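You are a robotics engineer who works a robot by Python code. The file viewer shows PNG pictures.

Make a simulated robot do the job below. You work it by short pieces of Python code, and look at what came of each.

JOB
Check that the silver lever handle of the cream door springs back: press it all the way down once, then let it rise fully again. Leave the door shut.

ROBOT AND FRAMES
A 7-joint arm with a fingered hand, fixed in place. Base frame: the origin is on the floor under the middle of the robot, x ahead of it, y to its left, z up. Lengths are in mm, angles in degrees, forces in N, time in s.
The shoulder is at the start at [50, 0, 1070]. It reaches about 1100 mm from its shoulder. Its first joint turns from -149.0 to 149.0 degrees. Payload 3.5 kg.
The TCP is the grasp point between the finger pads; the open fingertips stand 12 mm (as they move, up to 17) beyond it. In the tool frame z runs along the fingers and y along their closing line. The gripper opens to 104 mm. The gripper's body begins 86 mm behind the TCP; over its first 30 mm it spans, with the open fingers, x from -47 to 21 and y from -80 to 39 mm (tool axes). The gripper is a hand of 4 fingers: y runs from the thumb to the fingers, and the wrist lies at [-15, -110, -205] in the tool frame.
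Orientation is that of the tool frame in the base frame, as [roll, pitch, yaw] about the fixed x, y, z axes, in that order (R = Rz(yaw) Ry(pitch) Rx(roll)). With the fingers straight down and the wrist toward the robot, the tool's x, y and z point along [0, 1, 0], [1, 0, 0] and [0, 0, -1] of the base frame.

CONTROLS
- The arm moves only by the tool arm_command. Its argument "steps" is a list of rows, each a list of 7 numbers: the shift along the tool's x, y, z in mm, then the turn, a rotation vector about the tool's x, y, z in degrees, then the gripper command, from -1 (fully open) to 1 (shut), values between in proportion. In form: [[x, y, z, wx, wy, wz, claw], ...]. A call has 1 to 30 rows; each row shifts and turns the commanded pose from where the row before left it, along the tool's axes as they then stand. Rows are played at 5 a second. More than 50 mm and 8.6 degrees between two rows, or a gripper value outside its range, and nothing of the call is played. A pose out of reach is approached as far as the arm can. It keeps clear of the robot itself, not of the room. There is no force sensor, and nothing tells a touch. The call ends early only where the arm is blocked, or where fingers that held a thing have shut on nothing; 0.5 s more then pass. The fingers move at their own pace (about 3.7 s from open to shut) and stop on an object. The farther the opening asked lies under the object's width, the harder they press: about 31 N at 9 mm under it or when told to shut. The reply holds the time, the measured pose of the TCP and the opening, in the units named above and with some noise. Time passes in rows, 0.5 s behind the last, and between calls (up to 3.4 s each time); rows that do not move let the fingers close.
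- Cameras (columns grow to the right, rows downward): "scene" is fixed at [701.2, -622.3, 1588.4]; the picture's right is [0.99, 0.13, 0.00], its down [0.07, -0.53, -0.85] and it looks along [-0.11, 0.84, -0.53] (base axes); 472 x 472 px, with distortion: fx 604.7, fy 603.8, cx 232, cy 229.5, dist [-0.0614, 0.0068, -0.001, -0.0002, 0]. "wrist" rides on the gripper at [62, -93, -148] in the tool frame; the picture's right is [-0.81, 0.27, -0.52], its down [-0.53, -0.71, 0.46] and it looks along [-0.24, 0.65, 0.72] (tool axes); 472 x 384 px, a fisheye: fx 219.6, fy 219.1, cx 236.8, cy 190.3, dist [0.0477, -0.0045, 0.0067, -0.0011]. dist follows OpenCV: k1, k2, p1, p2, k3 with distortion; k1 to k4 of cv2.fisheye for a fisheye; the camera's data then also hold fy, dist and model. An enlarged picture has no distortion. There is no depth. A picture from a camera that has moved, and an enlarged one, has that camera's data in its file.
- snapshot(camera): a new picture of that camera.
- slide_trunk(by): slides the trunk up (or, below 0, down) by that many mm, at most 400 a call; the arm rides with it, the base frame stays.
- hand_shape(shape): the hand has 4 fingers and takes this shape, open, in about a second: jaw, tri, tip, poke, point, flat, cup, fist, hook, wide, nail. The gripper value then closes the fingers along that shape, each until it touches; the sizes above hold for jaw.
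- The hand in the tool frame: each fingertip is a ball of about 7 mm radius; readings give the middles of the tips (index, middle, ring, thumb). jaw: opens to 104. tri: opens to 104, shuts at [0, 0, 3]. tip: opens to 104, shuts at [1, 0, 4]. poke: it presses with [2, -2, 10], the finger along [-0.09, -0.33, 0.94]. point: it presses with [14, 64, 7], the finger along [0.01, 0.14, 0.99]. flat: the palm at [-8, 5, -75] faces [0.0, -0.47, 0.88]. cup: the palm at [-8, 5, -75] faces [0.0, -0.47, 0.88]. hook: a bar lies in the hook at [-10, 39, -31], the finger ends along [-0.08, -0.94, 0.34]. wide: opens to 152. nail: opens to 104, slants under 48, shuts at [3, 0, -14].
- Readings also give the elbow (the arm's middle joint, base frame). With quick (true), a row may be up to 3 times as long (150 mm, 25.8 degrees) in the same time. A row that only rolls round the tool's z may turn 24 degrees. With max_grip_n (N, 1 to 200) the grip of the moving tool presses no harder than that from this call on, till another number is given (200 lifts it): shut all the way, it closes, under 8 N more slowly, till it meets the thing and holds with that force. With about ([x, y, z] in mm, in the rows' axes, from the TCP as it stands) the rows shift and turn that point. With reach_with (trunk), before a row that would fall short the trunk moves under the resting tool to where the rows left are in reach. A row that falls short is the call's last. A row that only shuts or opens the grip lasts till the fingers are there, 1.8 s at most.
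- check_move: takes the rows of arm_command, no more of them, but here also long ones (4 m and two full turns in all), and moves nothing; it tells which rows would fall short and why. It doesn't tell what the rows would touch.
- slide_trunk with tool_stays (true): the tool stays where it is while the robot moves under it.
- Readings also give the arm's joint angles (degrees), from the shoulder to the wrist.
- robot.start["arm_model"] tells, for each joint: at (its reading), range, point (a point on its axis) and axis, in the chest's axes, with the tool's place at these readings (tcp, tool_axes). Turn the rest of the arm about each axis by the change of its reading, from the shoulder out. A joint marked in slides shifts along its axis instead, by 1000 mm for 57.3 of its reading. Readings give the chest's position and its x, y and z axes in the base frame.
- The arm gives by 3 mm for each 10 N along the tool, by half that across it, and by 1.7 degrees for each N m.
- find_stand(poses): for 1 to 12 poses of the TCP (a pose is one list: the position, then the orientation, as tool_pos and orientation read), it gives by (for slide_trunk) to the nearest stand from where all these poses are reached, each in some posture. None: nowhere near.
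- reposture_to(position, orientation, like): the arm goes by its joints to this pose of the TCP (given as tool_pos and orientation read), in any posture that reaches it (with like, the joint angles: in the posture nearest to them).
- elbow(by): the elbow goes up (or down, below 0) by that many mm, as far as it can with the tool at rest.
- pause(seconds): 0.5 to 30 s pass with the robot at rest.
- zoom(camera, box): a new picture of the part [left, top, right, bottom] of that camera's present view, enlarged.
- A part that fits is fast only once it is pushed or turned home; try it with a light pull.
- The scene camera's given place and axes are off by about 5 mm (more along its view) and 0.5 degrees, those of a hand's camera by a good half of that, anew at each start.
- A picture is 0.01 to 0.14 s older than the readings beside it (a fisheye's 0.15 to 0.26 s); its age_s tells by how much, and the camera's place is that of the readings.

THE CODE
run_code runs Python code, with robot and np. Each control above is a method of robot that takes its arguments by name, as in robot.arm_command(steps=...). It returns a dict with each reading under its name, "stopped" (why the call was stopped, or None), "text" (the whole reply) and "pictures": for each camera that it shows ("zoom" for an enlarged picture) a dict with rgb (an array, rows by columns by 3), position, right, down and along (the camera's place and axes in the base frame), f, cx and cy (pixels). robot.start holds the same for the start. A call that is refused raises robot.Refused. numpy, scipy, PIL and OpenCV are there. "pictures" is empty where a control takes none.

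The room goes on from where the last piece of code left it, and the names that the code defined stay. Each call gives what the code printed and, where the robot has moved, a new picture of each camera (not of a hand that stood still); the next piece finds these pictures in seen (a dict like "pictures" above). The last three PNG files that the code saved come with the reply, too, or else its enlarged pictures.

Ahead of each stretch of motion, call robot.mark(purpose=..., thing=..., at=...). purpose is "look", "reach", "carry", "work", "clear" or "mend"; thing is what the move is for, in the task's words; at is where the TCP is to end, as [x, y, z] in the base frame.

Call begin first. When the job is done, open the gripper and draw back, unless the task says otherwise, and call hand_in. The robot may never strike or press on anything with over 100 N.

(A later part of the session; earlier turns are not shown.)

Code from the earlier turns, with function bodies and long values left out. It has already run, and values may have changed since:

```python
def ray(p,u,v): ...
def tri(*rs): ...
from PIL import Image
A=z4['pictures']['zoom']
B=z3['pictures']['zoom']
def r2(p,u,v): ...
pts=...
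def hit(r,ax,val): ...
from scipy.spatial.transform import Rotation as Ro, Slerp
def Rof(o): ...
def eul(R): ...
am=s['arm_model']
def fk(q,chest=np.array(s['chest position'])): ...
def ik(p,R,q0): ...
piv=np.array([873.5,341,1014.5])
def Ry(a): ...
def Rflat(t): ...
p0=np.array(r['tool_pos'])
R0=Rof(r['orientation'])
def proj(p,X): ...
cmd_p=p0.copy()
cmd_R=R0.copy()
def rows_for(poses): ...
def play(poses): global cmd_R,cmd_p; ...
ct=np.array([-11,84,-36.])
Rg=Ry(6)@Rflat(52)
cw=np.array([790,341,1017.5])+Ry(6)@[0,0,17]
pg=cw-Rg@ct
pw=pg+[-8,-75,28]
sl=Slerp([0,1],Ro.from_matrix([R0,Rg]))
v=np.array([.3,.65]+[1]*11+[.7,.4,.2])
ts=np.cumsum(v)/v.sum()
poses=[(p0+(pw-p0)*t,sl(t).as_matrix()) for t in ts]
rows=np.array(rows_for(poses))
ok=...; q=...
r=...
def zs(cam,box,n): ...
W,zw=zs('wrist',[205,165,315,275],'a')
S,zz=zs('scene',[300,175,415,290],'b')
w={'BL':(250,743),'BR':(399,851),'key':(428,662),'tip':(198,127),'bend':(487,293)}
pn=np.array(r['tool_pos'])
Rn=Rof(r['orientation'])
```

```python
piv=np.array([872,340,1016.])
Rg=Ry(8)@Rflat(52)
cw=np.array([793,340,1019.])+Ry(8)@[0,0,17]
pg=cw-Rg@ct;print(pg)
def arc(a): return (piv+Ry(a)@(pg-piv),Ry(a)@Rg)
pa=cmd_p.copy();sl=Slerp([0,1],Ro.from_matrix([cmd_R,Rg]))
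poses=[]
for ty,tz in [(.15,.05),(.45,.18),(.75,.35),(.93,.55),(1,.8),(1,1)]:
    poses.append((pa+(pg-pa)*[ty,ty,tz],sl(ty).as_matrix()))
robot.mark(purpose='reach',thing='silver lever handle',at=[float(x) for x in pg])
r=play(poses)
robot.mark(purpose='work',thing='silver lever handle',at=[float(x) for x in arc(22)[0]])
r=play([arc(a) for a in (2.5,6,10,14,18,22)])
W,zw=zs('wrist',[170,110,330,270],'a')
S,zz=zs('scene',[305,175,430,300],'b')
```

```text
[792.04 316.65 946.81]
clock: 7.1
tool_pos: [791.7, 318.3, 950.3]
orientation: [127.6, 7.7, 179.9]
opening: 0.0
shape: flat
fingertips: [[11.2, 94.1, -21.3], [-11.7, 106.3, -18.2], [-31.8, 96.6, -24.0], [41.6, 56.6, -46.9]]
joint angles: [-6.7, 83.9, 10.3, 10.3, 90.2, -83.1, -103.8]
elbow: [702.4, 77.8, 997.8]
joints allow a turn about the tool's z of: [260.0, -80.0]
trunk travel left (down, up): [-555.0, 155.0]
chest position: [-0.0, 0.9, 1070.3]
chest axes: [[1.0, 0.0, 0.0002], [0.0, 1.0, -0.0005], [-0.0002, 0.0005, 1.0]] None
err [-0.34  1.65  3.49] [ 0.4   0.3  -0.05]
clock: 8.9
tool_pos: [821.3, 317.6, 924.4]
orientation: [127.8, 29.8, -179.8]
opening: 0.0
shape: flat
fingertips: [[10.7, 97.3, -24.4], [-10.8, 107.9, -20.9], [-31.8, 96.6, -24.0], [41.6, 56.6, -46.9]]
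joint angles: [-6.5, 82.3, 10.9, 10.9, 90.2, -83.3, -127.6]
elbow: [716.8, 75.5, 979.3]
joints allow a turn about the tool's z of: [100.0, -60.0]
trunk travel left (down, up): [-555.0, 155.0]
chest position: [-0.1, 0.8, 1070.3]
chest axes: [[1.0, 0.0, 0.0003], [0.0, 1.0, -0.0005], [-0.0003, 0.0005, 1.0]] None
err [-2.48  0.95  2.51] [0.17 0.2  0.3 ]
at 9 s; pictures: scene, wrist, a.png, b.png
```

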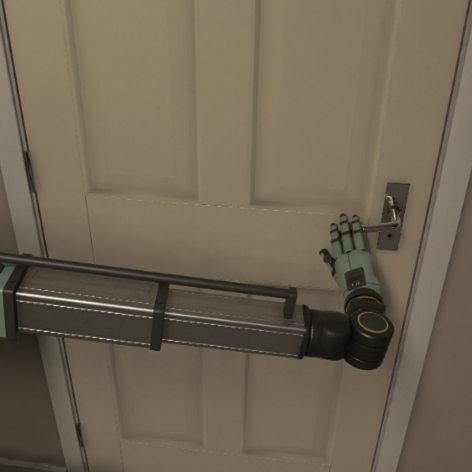

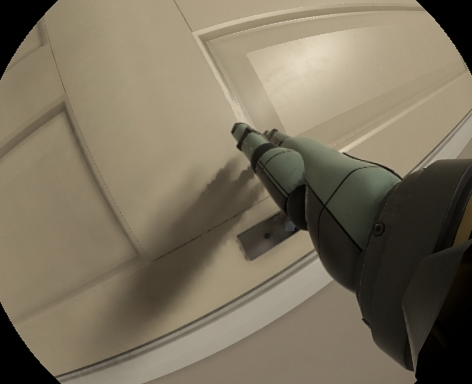

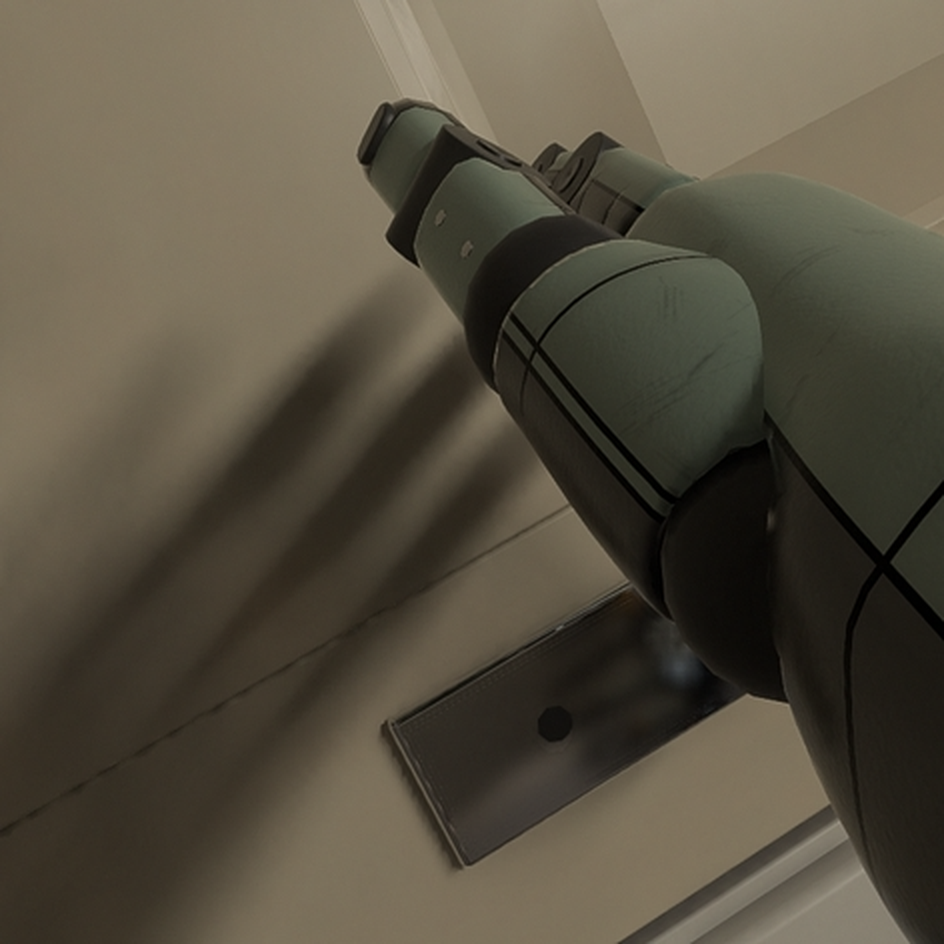

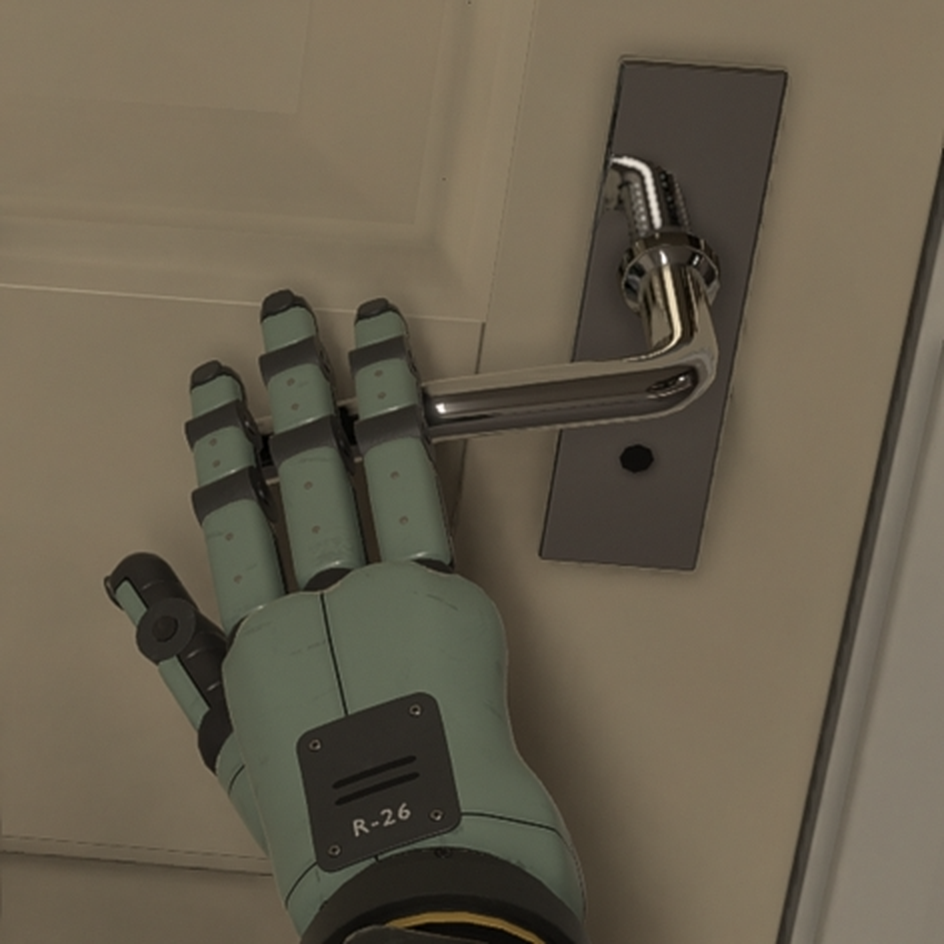

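```python
def ang(P,a,b):
    x=hit(r2(P,*a),1,336);y=hit(r2(P,*b),1,336);d=y-x;return np.degrees(np.arctan2(d[2],d[0]))
a0=ang(A,(420,554),(700,592));print(a0,ang(S,(432,444),(650,419))-a0)
robot.mark(purpose='work',thing='silver lever handle',at=[float(x) for x in arc(38)[0]])
r=play([arc(a) for a in (25,29,32.5,35.5,38)])
S,zz=zs('scene',[325,185,425,285],'b')
```

```text
-4.4887889409828805 17.237273380331537
clock: 10.5
tool_pos: [849.2, 317.4, 914.4]
orientation: [127.4, 45.6, 180.0]
opening: 96.0
shape: flat
fingertips: [[10.6, 95.3, -25.6], [-10.8, 107.9, -20.9], [-31.8, 96.6, -24.0], [41.6, 56.6, -46.9]]
joint angles: [-6.4, 81.5, 11.4, 11.4, 90.8, -83.4, -144.1]
elbow: [735.7, 76.1, 965.5]
joints allow a turn about the tool's z of: [110.0, -40.0]
trunk travel left (down, up): [-555.0, 155.0]
chest position: [-0.2, 0.9, 1070.3]
chest axes: [[1.0, 0.0, 0.0004], [0.0, 1.0, -0.0005], [-0.0004, 0.0005, 1.0]] None
err [-2.39  0.75  2.15] [0.42 0.4  0.43]
at 10 s; pictures: scene, wrist, b.png
```

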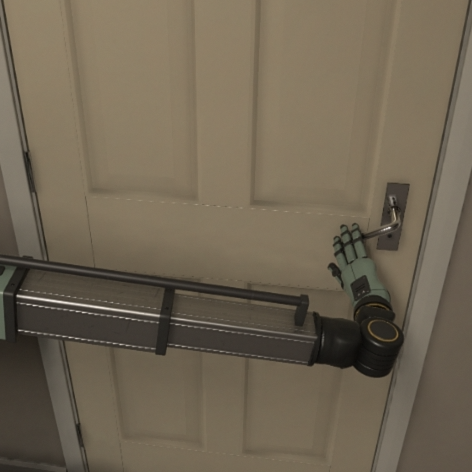

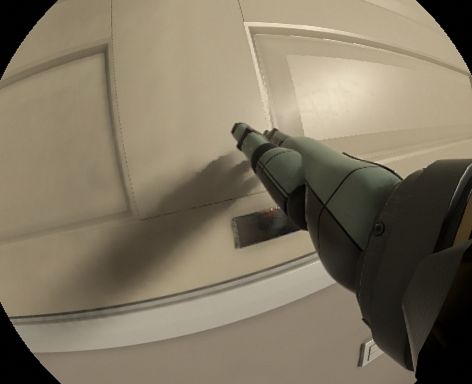

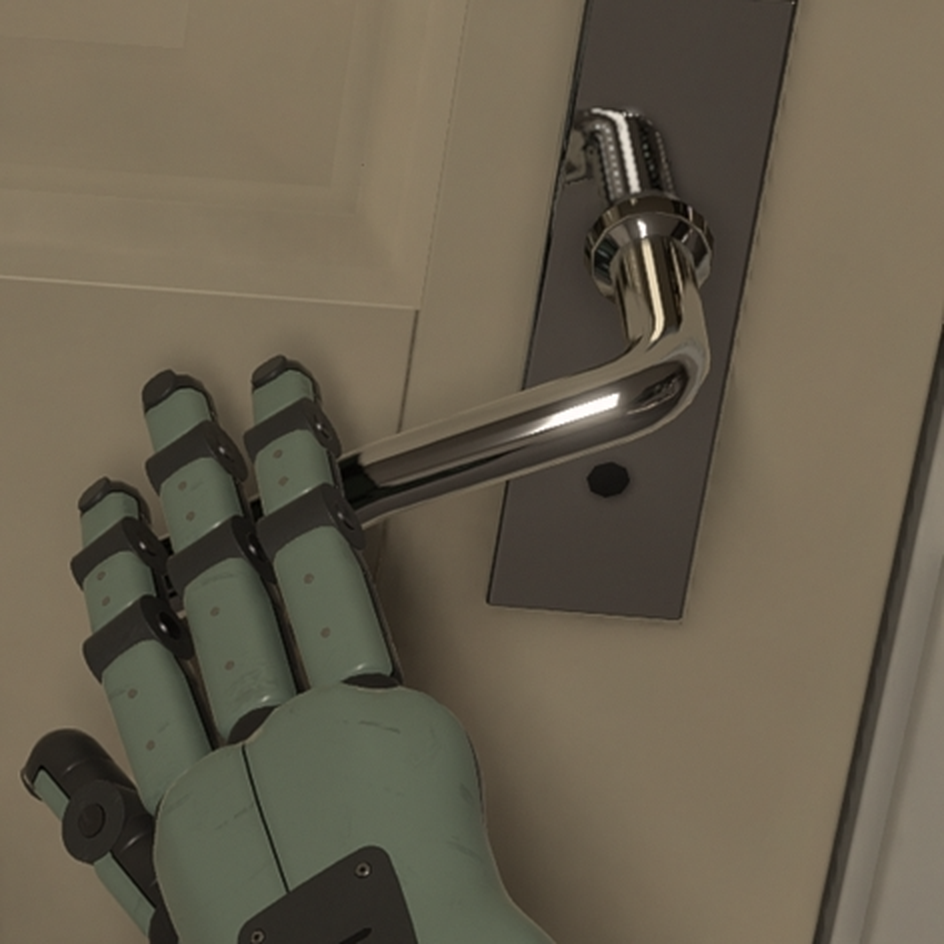

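```python
print(ang(S,(370,528),(630,444))-a0)
S38=S
robot.mark(purpose='work',thing='silver lever handle',at=[float(x) for x in arc(46)[0]])
r=play([arc(a) for a in (41,44,46)])
S,zz=zs('scene',[325,185,425,285],'b')
```

```text
31.122520511179395
clock: 11.6
tool_pos: [865.2, 316.5, 912.6]
orientation: [127.3, 53.7, 179.8]
opening: 0.0
shape: flat
fingertips: [[11.6, 95.6, -25.2], [-10.8, 107.9, -20.9], [-31.8, 96.6, -24.0], [41.6, 56.6, -46.9]]
joint angles: [-6.2, 81.2, 11.7, 11.7, 90.9, -83.4, -152.5]
elbow: [744.5, 79.6, 962.9]
joints allow a turn about the tool's z of: [130.0, -30.0]
trunk travel left (down, up): [-555.0, 155.0]
chest position: [-0.2, 0.9, 1070.3]
chest axes: [[1.0, 0.0, 0.0004], [0.0, 1.0, -0.0006], [-0.0004, 0.0006, 1.0]] None
err [-1.03 -0.15  2.19] [0.41 0.3  0.37]
at 12 s; pictures: scene, wrist, b.png
```

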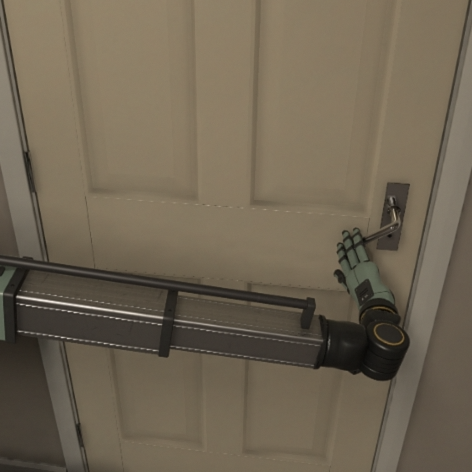

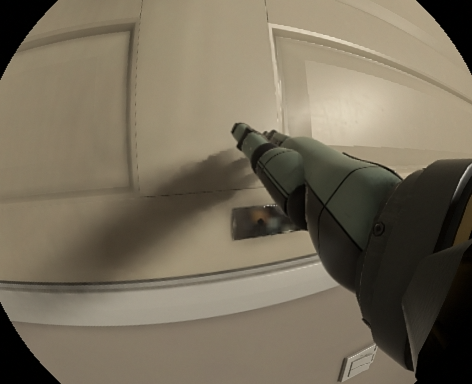

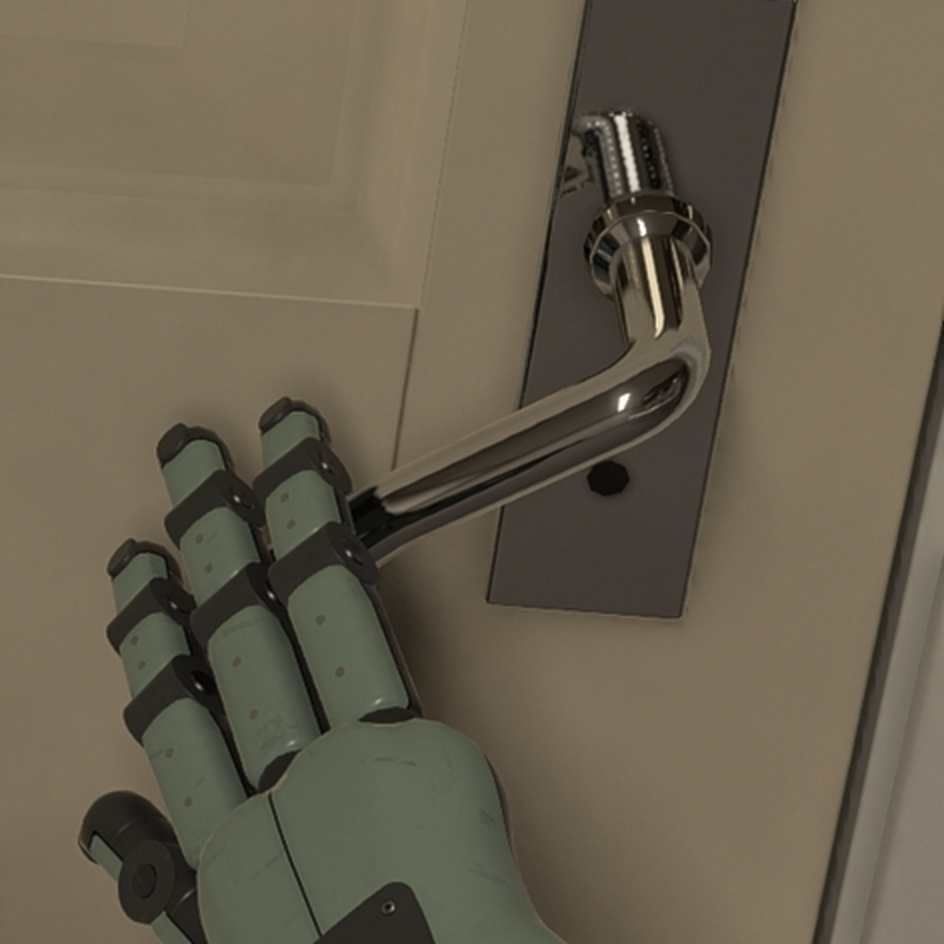

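```python
print(ang(S,(390,562),(640,446))-a0)
S46=S
robot.mark(purpose='work',thing='silver lever handle',at=[float(x) for x in arc(53)[0]])
r=play([arc(a) for a in (48.5,51,53)])
S,zz=zs('scene',[325,185,425,285],'b')
```

```text
39.464105042564356
clock: 12.7
tool_pos: [874.2, 318.7, 915.6]
orientation: [126.8, 60.6, 179.3]
opening: 0.0
shape: flat
fingertips: [[9.8, 100.0, -30.5], [-10.8, 106.4, -20.1], [-31.8, 96.6, -24.0], [41.6, 56.6, -46.9]]
joint angles: [-6.3, 81.1, 11.9, 11.9, 91.3, -83.3, -159.5]
elbow: [749.9, 77.5, 957.2]
joints allow a turn about the tool's z of: [160.0, -20.0]
trunk travel left (down, up): [-555.0, 155.0]
chest position: [-1.3, 1.4, 1069.9]
chest axes: [[1.0, 0.0001, 0.0012], [-0.0001, 1.0, -0.0005], [-0.0012, 0.0005, 1.0]] None
err [-4.94  2.05  5.1 ] [0.59 0.4  0.35]
at 13 s; pictures: scene, wrist, b.png
```

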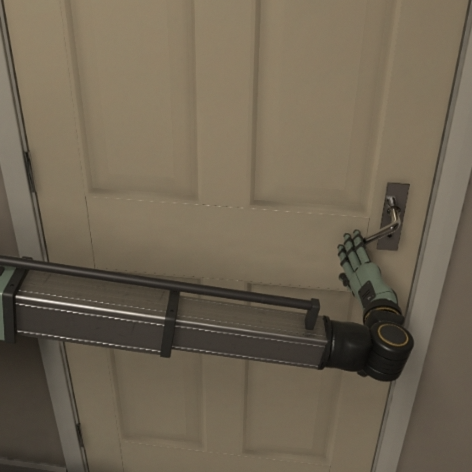

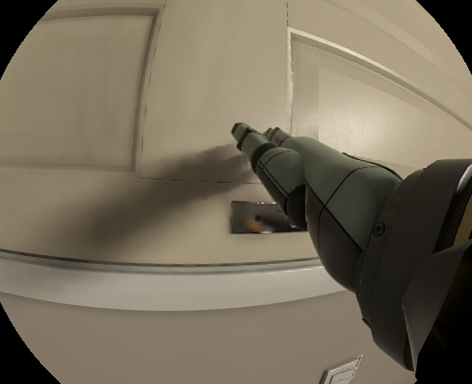

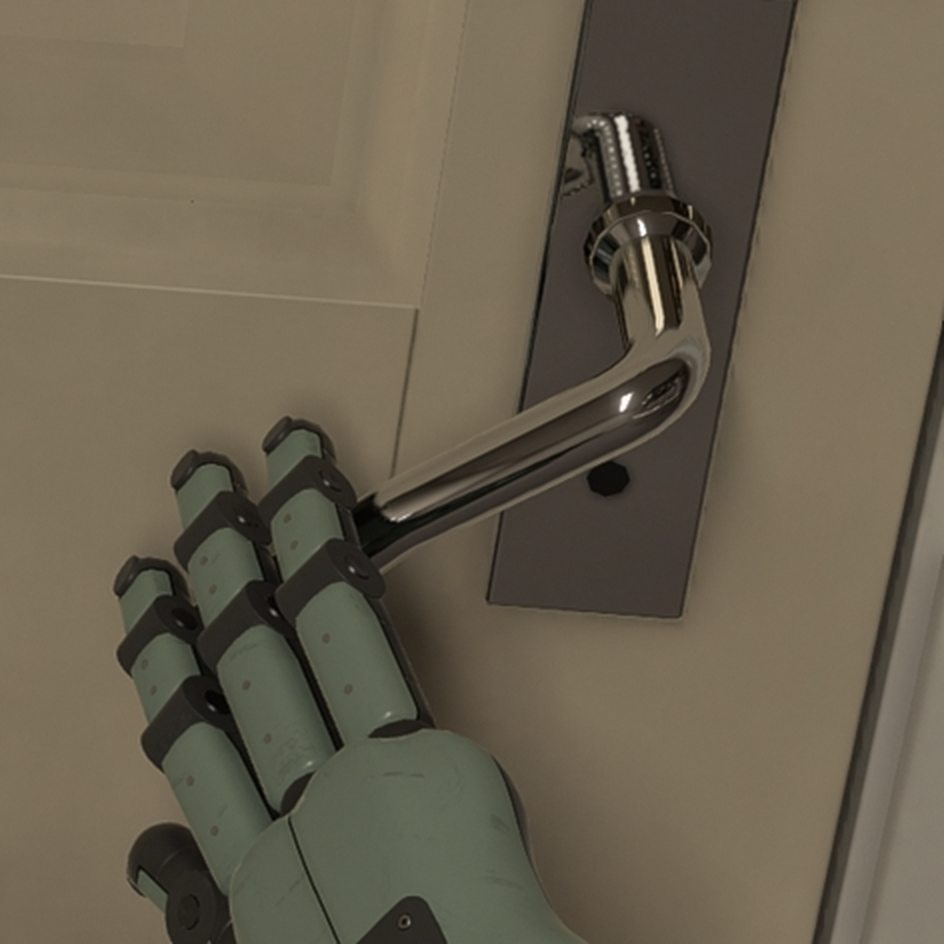

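```python
print(ang(S,(392,567),(640,447))-a0)
robot.mark(purpose='work',thing='silver lever handle',at=[float(x) for x in arc(0)[0]])
r=play([arc(a) for a in (50,45,39,33,27,21,15,9,4,0)])
pe=pg+[-25,-150,35]
robot.mark(purpose='clear',thing='silver lever handle',at=[float(x) for x in pe])
r=play([(pg+np.array(d),Rg) for d in ([-1,-1,10],[-3,-12,20],[-8,-42,27],[-15,-85,31],[-21,-125,34],[-25,-150,35])])
S,zz=zs('scene',[300,130,472,302],'b')
W2,zw=zs('wrist',[195,155,315,275],'a')
```

```text
40.55710328105439
clock: 15.3
tool_pos: [789.3, 317.2, 948.4]
orientation: [128.0, 7.8, -179.7]
opening: 0.0
shape: flat
fingertips: [[11.3, 96.3, -25.3], [-11.0, 105.4, -19.5], [-31.8, 96.6, -24.0], [41.6, 56.6, -46.9]]
joint angles: [-6.7, 83.9, 10.3, 10.3, 89.9, -83.3, -103.8]
elbow: [703.1, 74.7, 1000.7]
joints allow a turn about the tool's z of: [260.0, -80.0]
trunk travel left (down, up): [-555.0, 155.0]
chest position: [1.1, -0.2, 1070.9]
chest axes: [[1.0, 0.0, 0.0001], [0.0, 1.0, -0.0006], [-0.0001, 0.0006, 1.0]] None
err [-2.74  0.55  1.59] [-0.   0.2  0.3]
clock: 17.6
tool_pos: [766.0, 170.2, 982.1]
orientation: [127.8, 7.9, -179.9]
opening: 0.0
shape: flat
fingertips: [[11.1, 96.3, -24.3], [-11.2, 106.6, -20.0], [-31.8, 96.6, -24.0], [41.6, 56.6, -46.9]]
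joint angles: [4.8, 86.4, 9.5, 9.5, 88.9, -94.8, -101.6]
elbow: [678.1, -52.5, 1031.1]
joints allow a turn about the tool's z of: [220.0, -40.0]
trunk travel left (down, up): [-555.0, 155.0]
chest position: [1.1, -0.4, 1070.9]
chest axes: [[1.0, -0.0001, 0.0001], [0.0001, 1.0, -0.0004], [-0.0001, 0.0004, 1.0]] None
err [-1.04  3.55  0.29] [0.2  0.1  0.13]
at 18 s; pictures: scene, wrist, b.png, a.png
```

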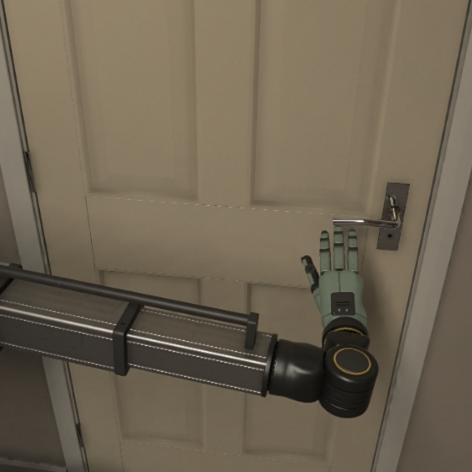

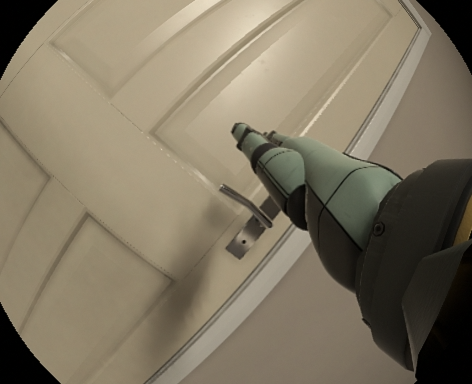

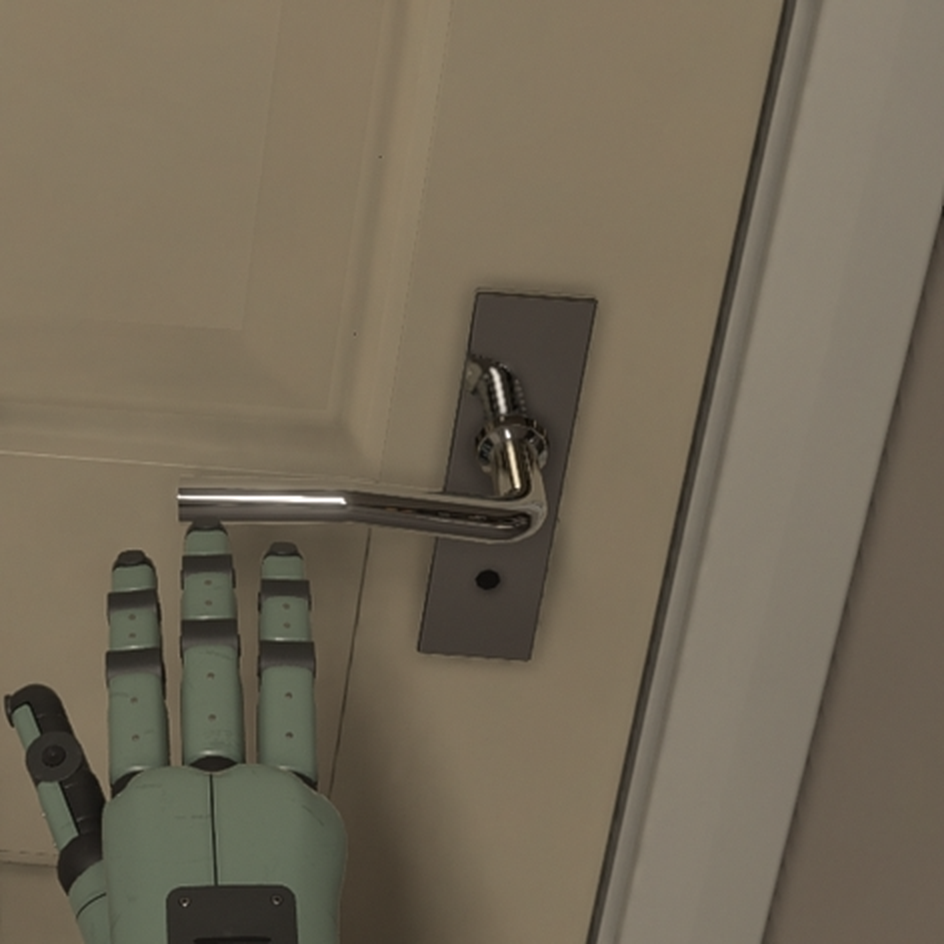

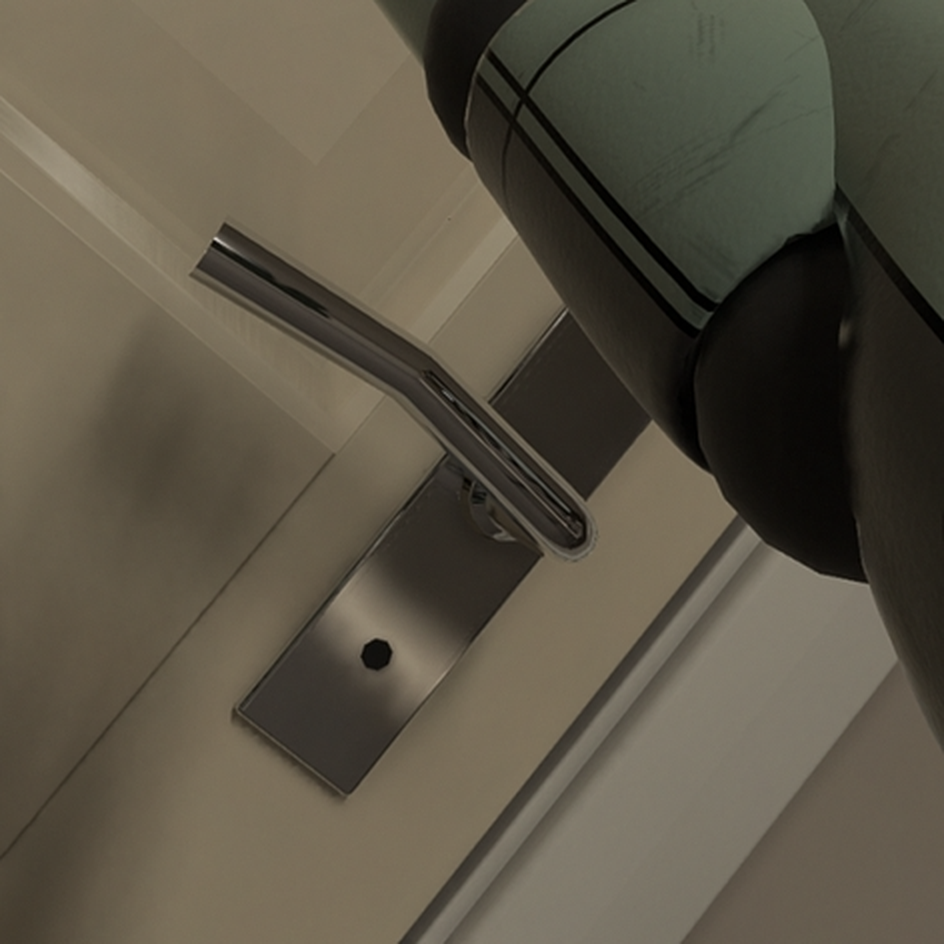

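Request:
hand_in()

```text
Handed in.
```

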